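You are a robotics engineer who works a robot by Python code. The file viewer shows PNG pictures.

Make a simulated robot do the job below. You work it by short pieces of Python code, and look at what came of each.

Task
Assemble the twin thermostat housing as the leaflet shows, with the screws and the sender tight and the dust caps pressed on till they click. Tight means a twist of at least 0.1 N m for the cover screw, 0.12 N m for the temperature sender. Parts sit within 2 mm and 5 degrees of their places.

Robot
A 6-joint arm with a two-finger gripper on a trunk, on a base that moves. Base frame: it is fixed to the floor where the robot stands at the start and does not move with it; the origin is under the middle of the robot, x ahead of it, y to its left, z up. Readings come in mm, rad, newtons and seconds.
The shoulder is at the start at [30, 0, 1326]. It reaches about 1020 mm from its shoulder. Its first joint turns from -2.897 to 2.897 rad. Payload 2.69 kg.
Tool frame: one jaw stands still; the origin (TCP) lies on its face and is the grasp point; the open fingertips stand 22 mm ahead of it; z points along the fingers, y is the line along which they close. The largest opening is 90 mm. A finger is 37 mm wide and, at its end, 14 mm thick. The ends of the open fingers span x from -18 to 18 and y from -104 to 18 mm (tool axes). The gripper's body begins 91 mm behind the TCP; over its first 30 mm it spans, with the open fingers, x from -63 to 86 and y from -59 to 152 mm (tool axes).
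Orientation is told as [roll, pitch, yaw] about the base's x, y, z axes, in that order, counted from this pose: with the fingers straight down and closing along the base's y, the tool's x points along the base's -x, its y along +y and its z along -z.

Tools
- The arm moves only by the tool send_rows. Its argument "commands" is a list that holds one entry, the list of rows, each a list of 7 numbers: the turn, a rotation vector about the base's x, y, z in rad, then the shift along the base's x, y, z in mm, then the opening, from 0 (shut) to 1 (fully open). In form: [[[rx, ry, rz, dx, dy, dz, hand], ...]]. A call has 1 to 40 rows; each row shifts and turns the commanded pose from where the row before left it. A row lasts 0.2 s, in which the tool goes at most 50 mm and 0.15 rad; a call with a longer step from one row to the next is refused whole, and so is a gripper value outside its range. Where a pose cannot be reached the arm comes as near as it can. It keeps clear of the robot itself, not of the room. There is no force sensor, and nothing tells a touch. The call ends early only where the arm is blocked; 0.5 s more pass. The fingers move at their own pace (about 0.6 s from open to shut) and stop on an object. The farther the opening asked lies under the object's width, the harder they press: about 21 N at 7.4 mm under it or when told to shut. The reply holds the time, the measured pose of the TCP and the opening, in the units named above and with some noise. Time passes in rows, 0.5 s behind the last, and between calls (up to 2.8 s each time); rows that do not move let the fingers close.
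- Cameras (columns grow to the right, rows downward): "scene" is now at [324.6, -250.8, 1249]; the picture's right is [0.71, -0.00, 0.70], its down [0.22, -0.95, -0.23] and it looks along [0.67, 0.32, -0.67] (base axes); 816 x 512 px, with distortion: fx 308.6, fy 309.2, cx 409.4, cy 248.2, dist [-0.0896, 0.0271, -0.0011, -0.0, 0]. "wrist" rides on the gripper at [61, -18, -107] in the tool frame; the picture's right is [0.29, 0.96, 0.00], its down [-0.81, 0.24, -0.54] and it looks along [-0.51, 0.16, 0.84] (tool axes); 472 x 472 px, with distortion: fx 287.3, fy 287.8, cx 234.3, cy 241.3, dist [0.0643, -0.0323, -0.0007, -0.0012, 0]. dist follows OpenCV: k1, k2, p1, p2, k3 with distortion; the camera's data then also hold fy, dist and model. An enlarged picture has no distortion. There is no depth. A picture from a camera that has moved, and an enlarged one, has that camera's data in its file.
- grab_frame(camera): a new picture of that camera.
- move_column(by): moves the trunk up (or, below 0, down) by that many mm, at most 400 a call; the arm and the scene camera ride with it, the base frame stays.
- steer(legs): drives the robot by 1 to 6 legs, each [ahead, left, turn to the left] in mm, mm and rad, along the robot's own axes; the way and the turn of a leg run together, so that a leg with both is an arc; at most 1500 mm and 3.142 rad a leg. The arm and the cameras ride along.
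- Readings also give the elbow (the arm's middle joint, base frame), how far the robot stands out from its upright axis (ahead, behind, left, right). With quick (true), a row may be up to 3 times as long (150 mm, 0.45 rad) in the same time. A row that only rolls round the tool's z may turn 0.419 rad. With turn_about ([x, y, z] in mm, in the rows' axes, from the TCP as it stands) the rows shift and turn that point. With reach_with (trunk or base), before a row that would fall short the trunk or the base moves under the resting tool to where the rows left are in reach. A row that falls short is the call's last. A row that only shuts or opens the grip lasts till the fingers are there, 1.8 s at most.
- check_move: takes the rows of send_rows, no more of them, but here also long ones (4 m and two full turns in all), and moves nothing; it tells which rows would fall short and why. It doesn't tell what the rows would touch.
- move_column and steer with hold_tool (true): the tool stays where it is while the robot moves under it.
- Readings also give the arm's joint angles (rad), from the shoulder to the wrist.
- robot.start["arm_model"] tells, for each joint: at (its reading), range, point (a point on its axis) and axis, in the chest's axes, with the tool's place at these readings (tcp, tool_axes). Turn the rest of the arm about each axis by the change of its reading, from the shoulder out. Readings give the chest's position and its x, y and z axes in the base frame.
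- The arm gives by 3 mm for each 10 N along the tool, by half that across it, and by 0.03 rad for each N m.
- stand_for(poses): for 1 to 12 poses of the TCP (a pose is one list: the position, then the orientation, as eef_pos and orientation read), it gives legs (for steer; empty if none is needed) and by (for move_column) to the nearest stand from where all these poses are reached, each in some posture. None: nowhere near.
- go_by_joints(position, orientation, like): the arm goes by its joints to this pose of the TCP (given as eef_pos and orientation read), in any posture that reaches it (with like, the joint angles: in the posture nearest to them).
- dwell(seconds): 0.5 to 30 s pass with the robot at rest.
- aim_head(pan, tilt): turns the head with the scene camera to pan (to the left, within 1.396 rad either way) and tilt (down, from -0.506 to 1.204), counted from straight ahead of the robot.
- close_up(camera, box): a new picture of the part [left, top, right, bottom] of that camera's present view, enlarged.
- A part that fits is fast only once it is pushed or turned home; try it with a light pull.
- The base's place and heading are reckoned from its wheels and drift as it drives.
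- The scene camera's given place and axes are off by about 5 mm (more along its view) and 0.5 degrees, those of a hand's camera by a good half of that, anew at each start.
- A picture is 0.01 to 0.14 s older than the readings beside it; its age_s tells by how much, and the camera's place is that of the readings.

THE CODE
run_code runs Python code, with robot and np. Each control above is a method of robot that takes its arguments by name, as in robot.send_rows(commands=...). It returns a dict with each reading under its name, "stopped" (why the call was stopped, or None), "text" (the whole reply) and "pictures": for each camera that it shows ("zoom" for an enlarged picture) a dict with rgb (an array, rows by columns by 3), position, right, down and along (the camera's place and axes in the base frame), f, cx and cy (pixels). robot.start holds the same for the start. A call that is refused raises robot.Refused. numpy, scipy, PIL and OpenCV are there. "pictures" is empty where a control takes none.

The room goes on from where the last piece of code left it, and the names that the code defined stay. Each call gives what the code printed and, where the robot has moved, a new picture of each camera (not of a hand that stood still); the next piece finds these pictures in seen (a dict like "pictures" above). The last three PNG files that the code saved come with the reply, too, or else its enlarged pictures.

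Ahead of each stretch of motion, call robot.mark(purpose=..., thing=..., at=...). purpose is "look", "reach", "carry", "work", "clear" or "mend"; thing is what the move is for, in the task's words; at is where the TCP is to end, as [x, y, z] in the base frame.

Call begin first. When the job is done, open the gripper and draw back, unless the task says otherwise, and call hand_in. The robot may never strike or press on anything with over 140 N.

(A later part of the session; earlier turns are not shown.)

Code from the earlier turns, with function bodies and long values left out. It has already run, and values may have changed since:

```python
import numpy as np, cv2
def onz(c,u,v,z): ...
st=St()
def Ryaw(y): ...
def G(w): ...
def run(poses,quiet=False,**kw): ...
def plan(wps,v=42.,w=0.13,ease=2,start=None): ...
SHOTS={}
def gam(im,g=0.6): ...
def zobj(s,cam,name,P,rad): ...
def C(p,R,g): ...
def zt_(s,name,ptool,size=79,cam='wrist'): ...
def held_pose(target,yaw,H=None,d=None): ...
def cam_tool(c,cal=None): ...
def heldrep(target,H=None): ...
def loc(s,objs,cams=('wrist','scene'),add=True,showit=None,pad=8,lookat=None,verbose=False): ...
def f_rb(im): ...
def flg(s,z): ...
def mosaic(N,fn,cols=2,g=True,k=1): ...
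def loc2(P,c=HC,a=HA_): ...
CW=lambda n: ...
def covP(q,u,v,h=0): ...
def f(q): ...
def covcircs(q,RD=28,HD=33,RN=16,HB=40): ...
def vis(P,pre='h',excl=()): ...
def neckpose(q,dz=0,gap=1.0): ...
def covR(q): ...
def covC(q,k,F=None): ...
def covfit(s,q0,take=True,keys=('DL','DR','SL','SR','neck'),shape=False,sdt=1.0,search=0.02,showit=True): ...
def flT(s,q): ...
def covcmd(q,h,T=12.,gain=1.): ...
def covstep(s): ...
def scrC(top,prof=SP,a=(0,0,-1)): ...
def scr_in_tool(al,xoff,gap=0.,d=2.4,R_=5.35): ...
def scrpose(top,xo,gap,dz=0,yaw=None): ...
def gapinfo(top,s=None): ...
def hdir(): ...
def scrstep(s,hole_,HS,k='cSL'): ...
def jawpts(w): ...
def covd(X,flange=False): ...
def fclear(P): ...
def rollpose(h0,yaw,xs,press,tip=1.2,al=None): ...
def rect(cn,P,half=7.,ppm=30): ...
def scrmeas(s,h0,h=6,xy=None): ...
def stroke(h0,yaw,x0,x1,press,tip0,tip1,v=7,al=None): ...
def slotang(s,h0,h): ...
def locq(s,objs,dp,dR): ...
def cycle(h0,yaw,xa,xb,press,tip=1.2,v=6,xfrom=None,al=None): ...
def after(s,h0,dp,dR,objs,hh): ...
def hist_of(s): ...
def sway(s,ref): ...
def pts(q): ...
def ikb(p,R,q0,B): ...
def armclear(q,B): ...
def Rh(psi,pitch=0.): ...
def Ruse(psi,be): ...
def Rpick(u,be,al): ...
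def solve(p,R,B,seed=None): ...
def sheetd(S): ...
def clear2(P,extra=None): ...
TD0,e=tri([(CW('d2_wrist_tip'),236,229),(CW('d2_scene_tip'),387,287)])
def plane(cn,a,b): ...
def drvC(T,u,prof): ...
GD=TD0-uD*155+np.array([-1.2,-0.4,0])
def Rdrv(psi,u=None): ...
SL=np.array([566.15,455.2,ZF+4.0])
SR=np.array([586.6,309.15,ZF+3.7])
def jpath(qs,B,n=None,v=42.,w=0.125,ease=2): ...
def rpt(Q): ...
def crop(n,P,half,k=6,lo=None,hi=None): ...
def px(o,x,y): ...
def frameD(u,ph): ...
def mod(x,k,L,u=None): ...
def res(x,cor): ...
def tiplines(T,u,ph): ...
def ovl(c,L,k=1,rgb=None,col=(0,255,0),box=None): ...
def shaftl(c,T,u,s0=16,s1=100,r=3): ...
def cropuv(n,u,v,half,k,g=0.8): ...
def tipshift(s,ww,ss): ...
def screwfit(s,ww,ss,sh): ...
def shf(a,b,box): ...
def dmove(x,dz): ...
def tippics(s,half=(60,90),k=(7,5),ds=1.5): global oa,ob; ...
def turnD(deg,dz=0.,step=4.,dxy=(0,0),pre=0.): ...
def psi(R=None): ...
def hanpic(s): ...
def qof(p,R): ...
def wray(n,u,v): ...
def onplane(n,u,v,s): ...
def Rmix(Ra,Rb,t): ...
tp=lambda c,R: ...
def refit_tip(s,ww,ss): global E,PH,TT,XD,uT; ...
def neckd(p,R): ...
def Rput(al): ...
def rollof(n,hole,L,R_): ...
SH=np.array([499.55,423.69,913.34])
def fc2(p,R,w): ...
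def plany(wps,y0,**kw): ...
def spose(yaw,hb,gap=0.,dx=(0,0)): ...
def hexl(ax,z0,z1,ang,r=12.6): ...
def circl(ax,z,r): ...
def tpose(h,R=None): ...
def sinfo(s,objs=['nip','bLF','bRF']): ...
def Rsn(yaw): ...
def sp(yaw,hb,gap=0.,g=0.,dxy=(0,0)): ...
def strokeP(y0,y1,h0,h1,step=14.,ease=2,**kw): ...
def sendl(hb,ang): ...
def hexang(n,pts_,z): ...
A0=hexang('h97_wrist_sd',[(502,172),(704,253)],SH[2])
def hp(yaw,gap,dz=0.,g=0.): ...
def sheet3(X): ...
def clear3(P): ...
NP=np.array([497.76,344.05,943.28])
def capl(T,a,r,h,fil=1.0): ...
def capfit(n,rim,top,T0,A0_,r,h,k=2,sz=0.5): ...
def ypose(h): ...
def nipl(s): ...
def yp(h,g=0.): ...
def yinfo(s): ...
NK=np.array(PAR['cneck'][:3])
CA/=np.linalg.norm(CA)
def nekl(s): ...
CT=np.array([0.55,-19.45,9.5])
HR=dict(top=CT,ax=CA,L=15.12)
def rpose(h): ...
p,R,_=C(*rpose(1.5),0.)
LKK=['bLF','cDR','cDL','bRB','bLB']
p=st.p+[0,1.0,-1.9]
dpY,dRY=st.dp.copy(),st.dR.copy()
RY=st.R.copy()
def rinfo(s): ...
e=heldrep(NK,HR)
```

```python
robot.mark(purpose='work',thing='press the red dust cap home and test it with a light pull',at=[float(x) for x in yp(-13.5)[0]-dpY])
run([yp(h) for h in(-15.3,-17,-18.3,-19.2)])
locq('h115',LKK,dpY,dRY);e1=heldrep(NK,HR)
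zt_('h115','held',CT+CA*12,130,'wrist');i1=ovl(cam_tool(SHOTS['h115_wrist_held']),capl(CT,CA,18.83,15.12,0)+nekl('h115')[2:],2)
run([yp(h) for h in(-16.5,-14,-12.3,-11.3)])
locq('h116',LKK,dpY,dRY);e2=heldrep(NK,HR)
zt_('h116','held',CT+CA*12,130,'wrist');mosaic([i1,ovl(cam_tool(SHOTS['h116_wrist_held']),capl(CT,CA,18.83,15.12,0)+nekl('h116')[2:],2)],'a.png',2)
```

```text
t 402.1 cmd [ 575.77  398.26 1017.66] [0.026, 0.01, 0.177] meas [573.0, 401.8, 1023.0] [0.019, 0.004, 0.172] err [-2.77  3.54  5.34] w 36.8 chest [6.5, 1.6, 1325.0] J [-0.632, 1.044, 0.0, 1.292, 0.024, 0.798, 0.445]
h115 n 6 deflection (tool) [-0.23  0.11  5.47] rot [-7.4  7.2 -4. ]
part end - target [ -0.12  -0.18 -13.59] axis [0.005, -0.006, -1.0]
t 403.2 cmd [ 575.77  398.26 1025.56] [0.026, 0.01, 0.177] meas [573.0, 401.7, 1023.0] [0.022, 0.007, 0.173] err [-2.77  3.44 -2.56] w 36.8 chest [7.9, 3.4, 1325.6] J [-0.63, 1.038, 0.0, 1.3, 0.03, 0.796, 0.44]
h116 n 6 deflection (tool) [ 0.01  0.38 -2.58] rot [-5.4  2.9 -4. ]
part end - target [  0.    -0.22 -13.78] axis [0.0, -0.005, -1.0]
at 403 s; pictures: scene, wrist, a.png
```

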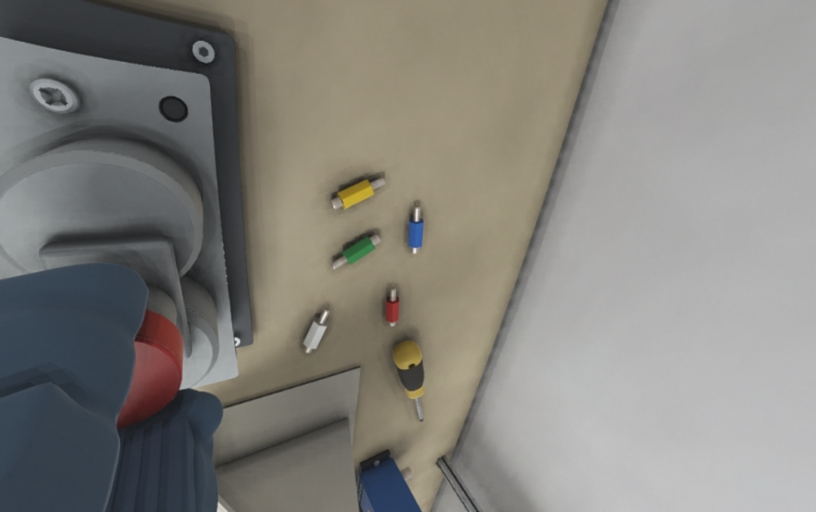

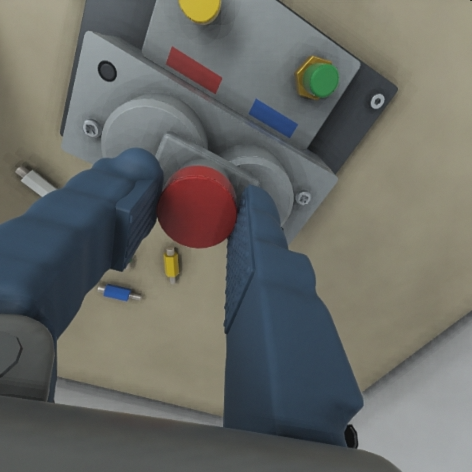

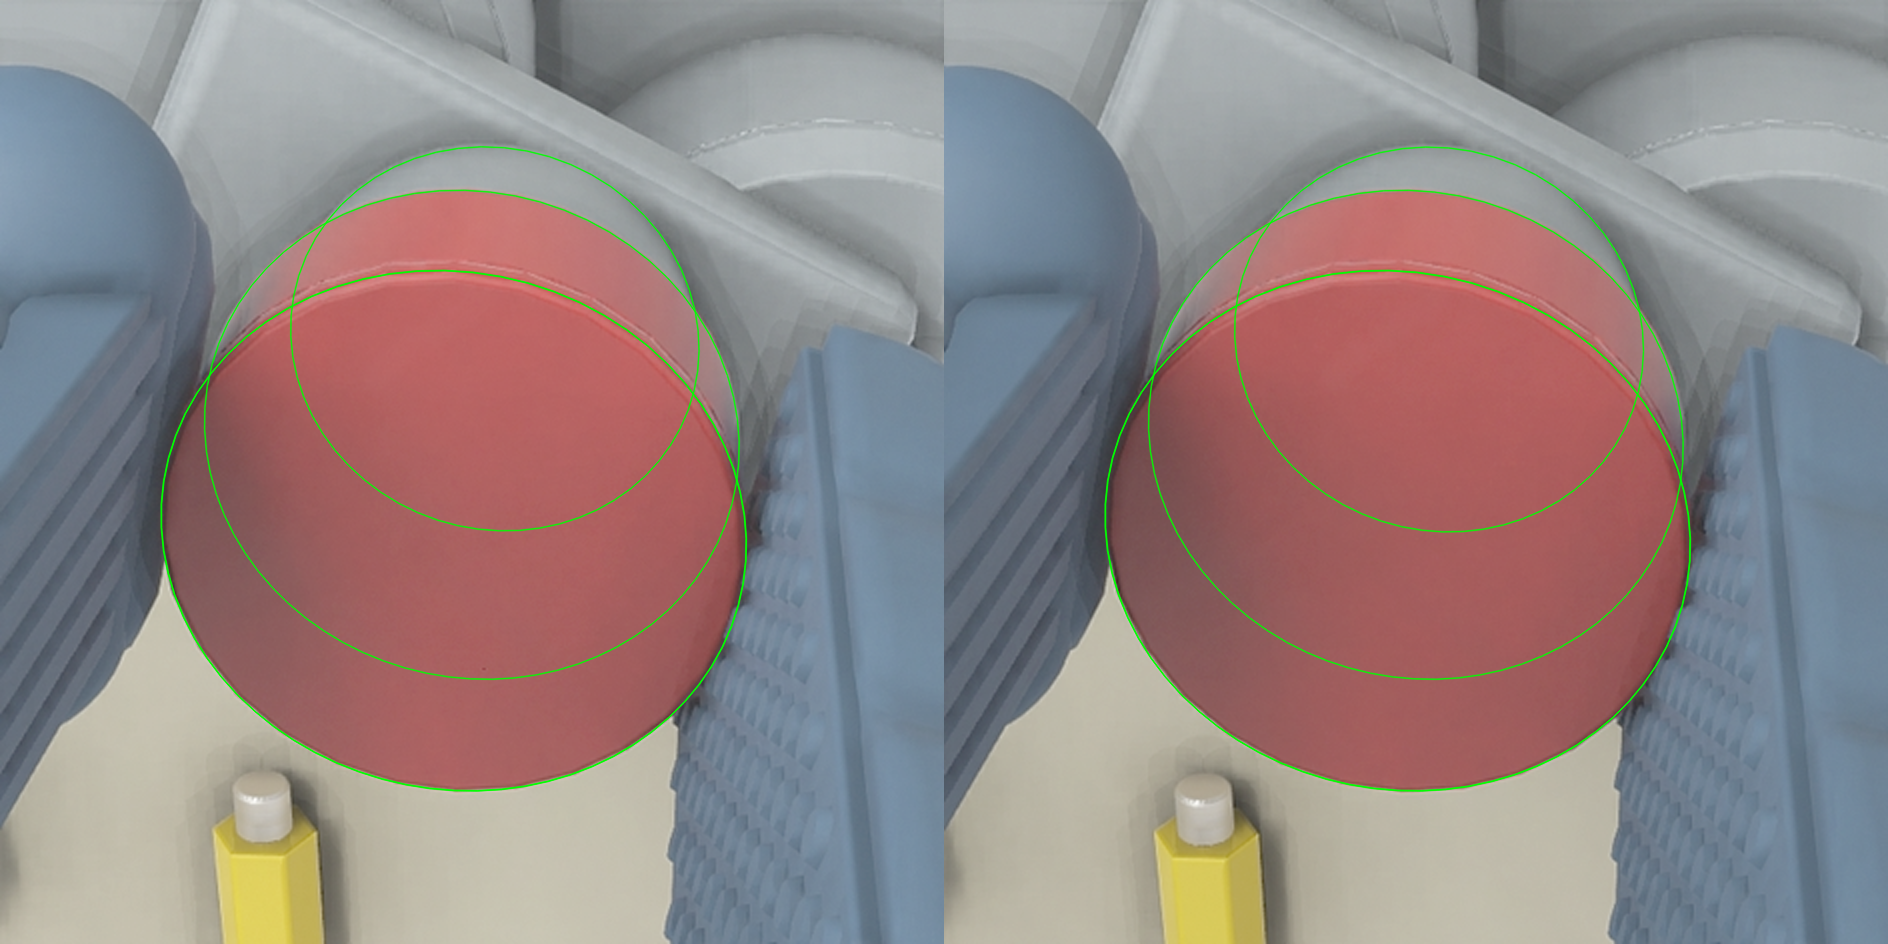

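```python
yy=RY[:,1].copy();yy[2]=0
pe=np.array([455,400,1135.])
robot.mark(purpose='clear',thing='red dust cap',at=[float(x) for x in pe])
P0=[yp(-13.5),yp(-13.5,G(48)),(yp(-12)[0]+yy*2.8,RY,G(50)),(yp(-4)[0]+yy*3,RY,G(55)),(yp(10)[0]+yy*3,RY,G(62))]
P=P0+plan([(P0[-1][0]+[-12,0,32],RY,G(75)),(pe,Ryaw(np.radians(10)),1.0)],v=40,start=P0[-1])
print(clear3(P))
run(P)
LKF=['bLF','bRF','cDR','cDL','bRB','bLB']
o=loc('h117',LKF)
zobj('h117','scene','all',np.array([545,383,950.]),125);zobj('h117','wrist','all',np.array([545,383,950.]),125)
mosaic([n for n in ('h117_scene_all','h117_wrist_all') if n in SHOTS],'a.png',2)
```

```text
[129, 129, 132, 133, 135, 136, 142, 156, 177, 197, 203]
t 406.2 cmd [ 455.  400. 1135.] [0.0, 0.0, 0.175] meas [451.7, 404.0, 1139.6] [-0.005, -0.011, 0.173] err [-3.3  4.   4.6] w 88.8 chest [7.3, 2.3, 1324.5] J [-0.77, 0.675, 0.0, 1.688, -0.014, 0.77, 0.611]
good pts 1052 in 13 poor [('wrist_bLF', 'bLF', 90, 1.0), ('scene_cDR', 'bRB', 19, 1.3), ('scene_cDL', 'cDL', 90, 0.7), ('scene_bRB', 'bRB', 21, 1.0), ('scene_bLB', 'cDL', 90, 0.7)] DS [ 1.53  0.33 -0.52  0.05 -0.27 -0.77]
true [ 453.13  404.03 1139.27] [-0.0049, -0.0107, 0.1697] cmd-true [ 1.87 -4.03 -4.27] [ 3.   11.34  4.9 ]
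at 406 s; pictures: scene, wrist, a.png
```

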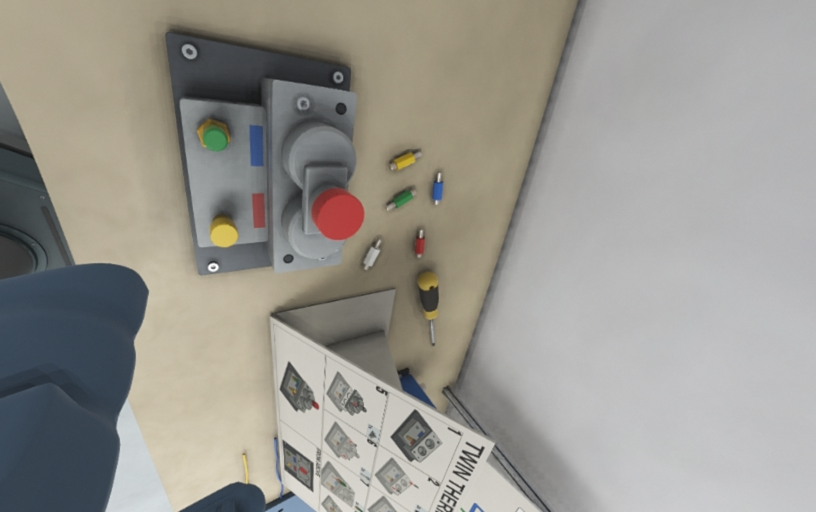

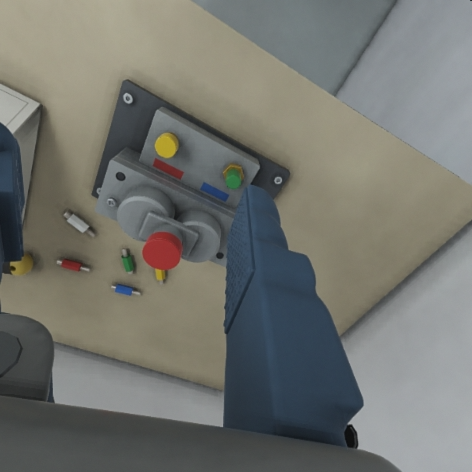

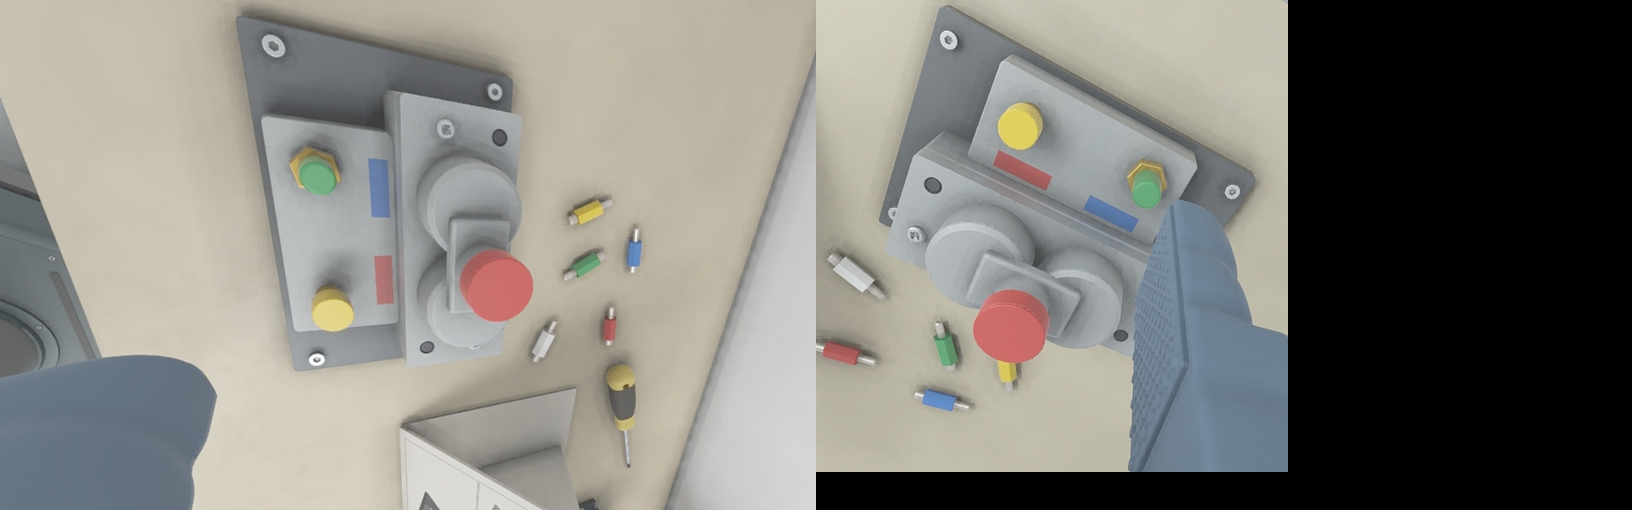

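```python
ims=[]
def wl(T,r,h): return circl(T,T[2],r)+circl(T,T[2]-h,r)
for nm,P_,rad,L in (('y',NP,20,wl(NP+[0,0,15.13-13.6],10.86,15.13)),('r',NK-[0,0,5],28,wl(NK+[0,0,15.12-13.65],18.83,15.12)),('s',SH+[0,0,16],22,sendl(-0.9,A0-12))):
    for cam in ('wrist','scene'):
        zobj('h117',cam,'f'+nm,P_,rad);im=ovl(CW(f'h117_{cam}_f{nm}'),L,1);ims.append(im if cam=='wrist' else im[19:491,172:644])
zobj('h117','wrist','fsr',SR,10);zobj('h117','scene','fsl',SL,10)
ims+=[gam(SHOTS['h117_wrist_fsr']['rgb']),gam(SHOTS['h117_scene_fsl']['rgb'])[19:491,172:644]]
mosaic(ims,'a.png',4)
c=robot.close_up(camera='scene',box=[230,350,434,478])['pictures']['zoom']['rgb']
zobj('h117','scene','drv',GD,60)
mosaic([gam(c),gam(SHOTS['h117_scene_drv']['rgb'])],'b.png',2)
cc=CW('h117_scene');print(onz(cc,433,343,884),TD0)
```

```text
[841.98  31.09 884.  ] [846.99  24.68 885.91]
at 406 s; pictures: a.png, b.png
```

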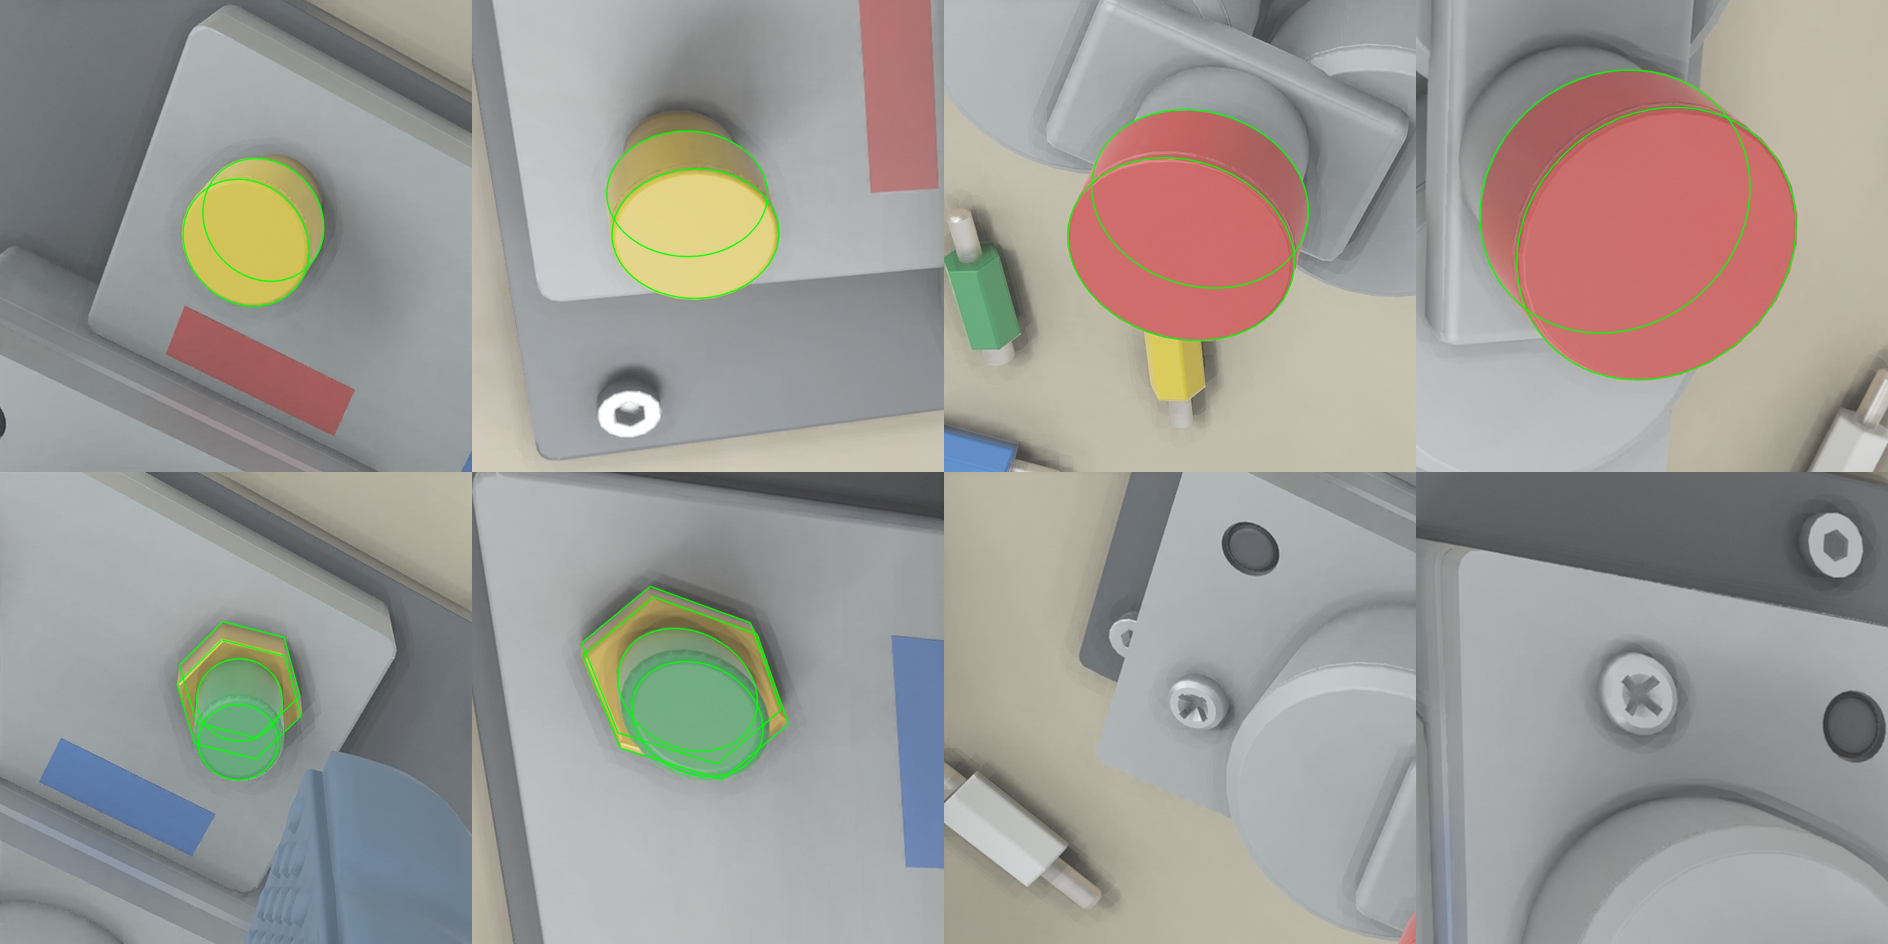

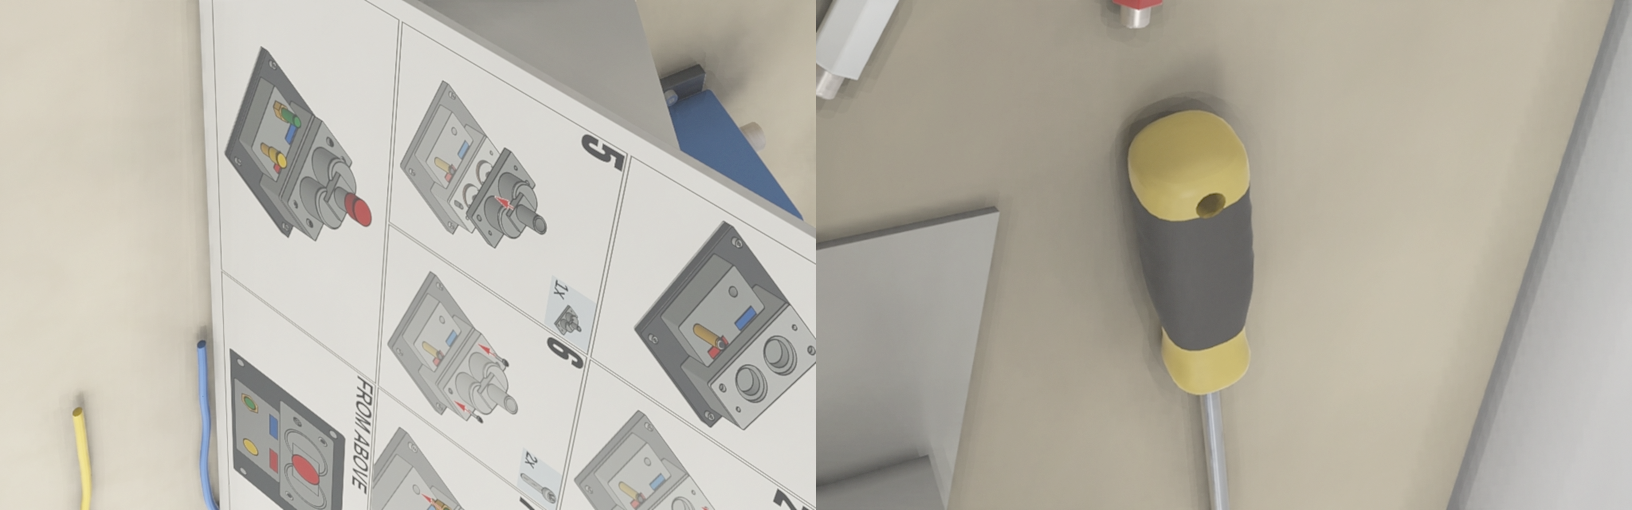

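```python
print('start',rollof('d2_wrist_han',(320,126),(251,90),(368,130)),'now',rollof('h117_scene_drv',(394,204),(314,170),(434,178)))
```

```text
start (array([790.2, 205. , 897.5]), np.float64(7.7)) now (array([782.2, 202.3, 897.5]), np.float64(-14.4))
at 406 s; pictures: none, as the robot has not moved
```

Request:
hand_in()

```text
Handed in.
```

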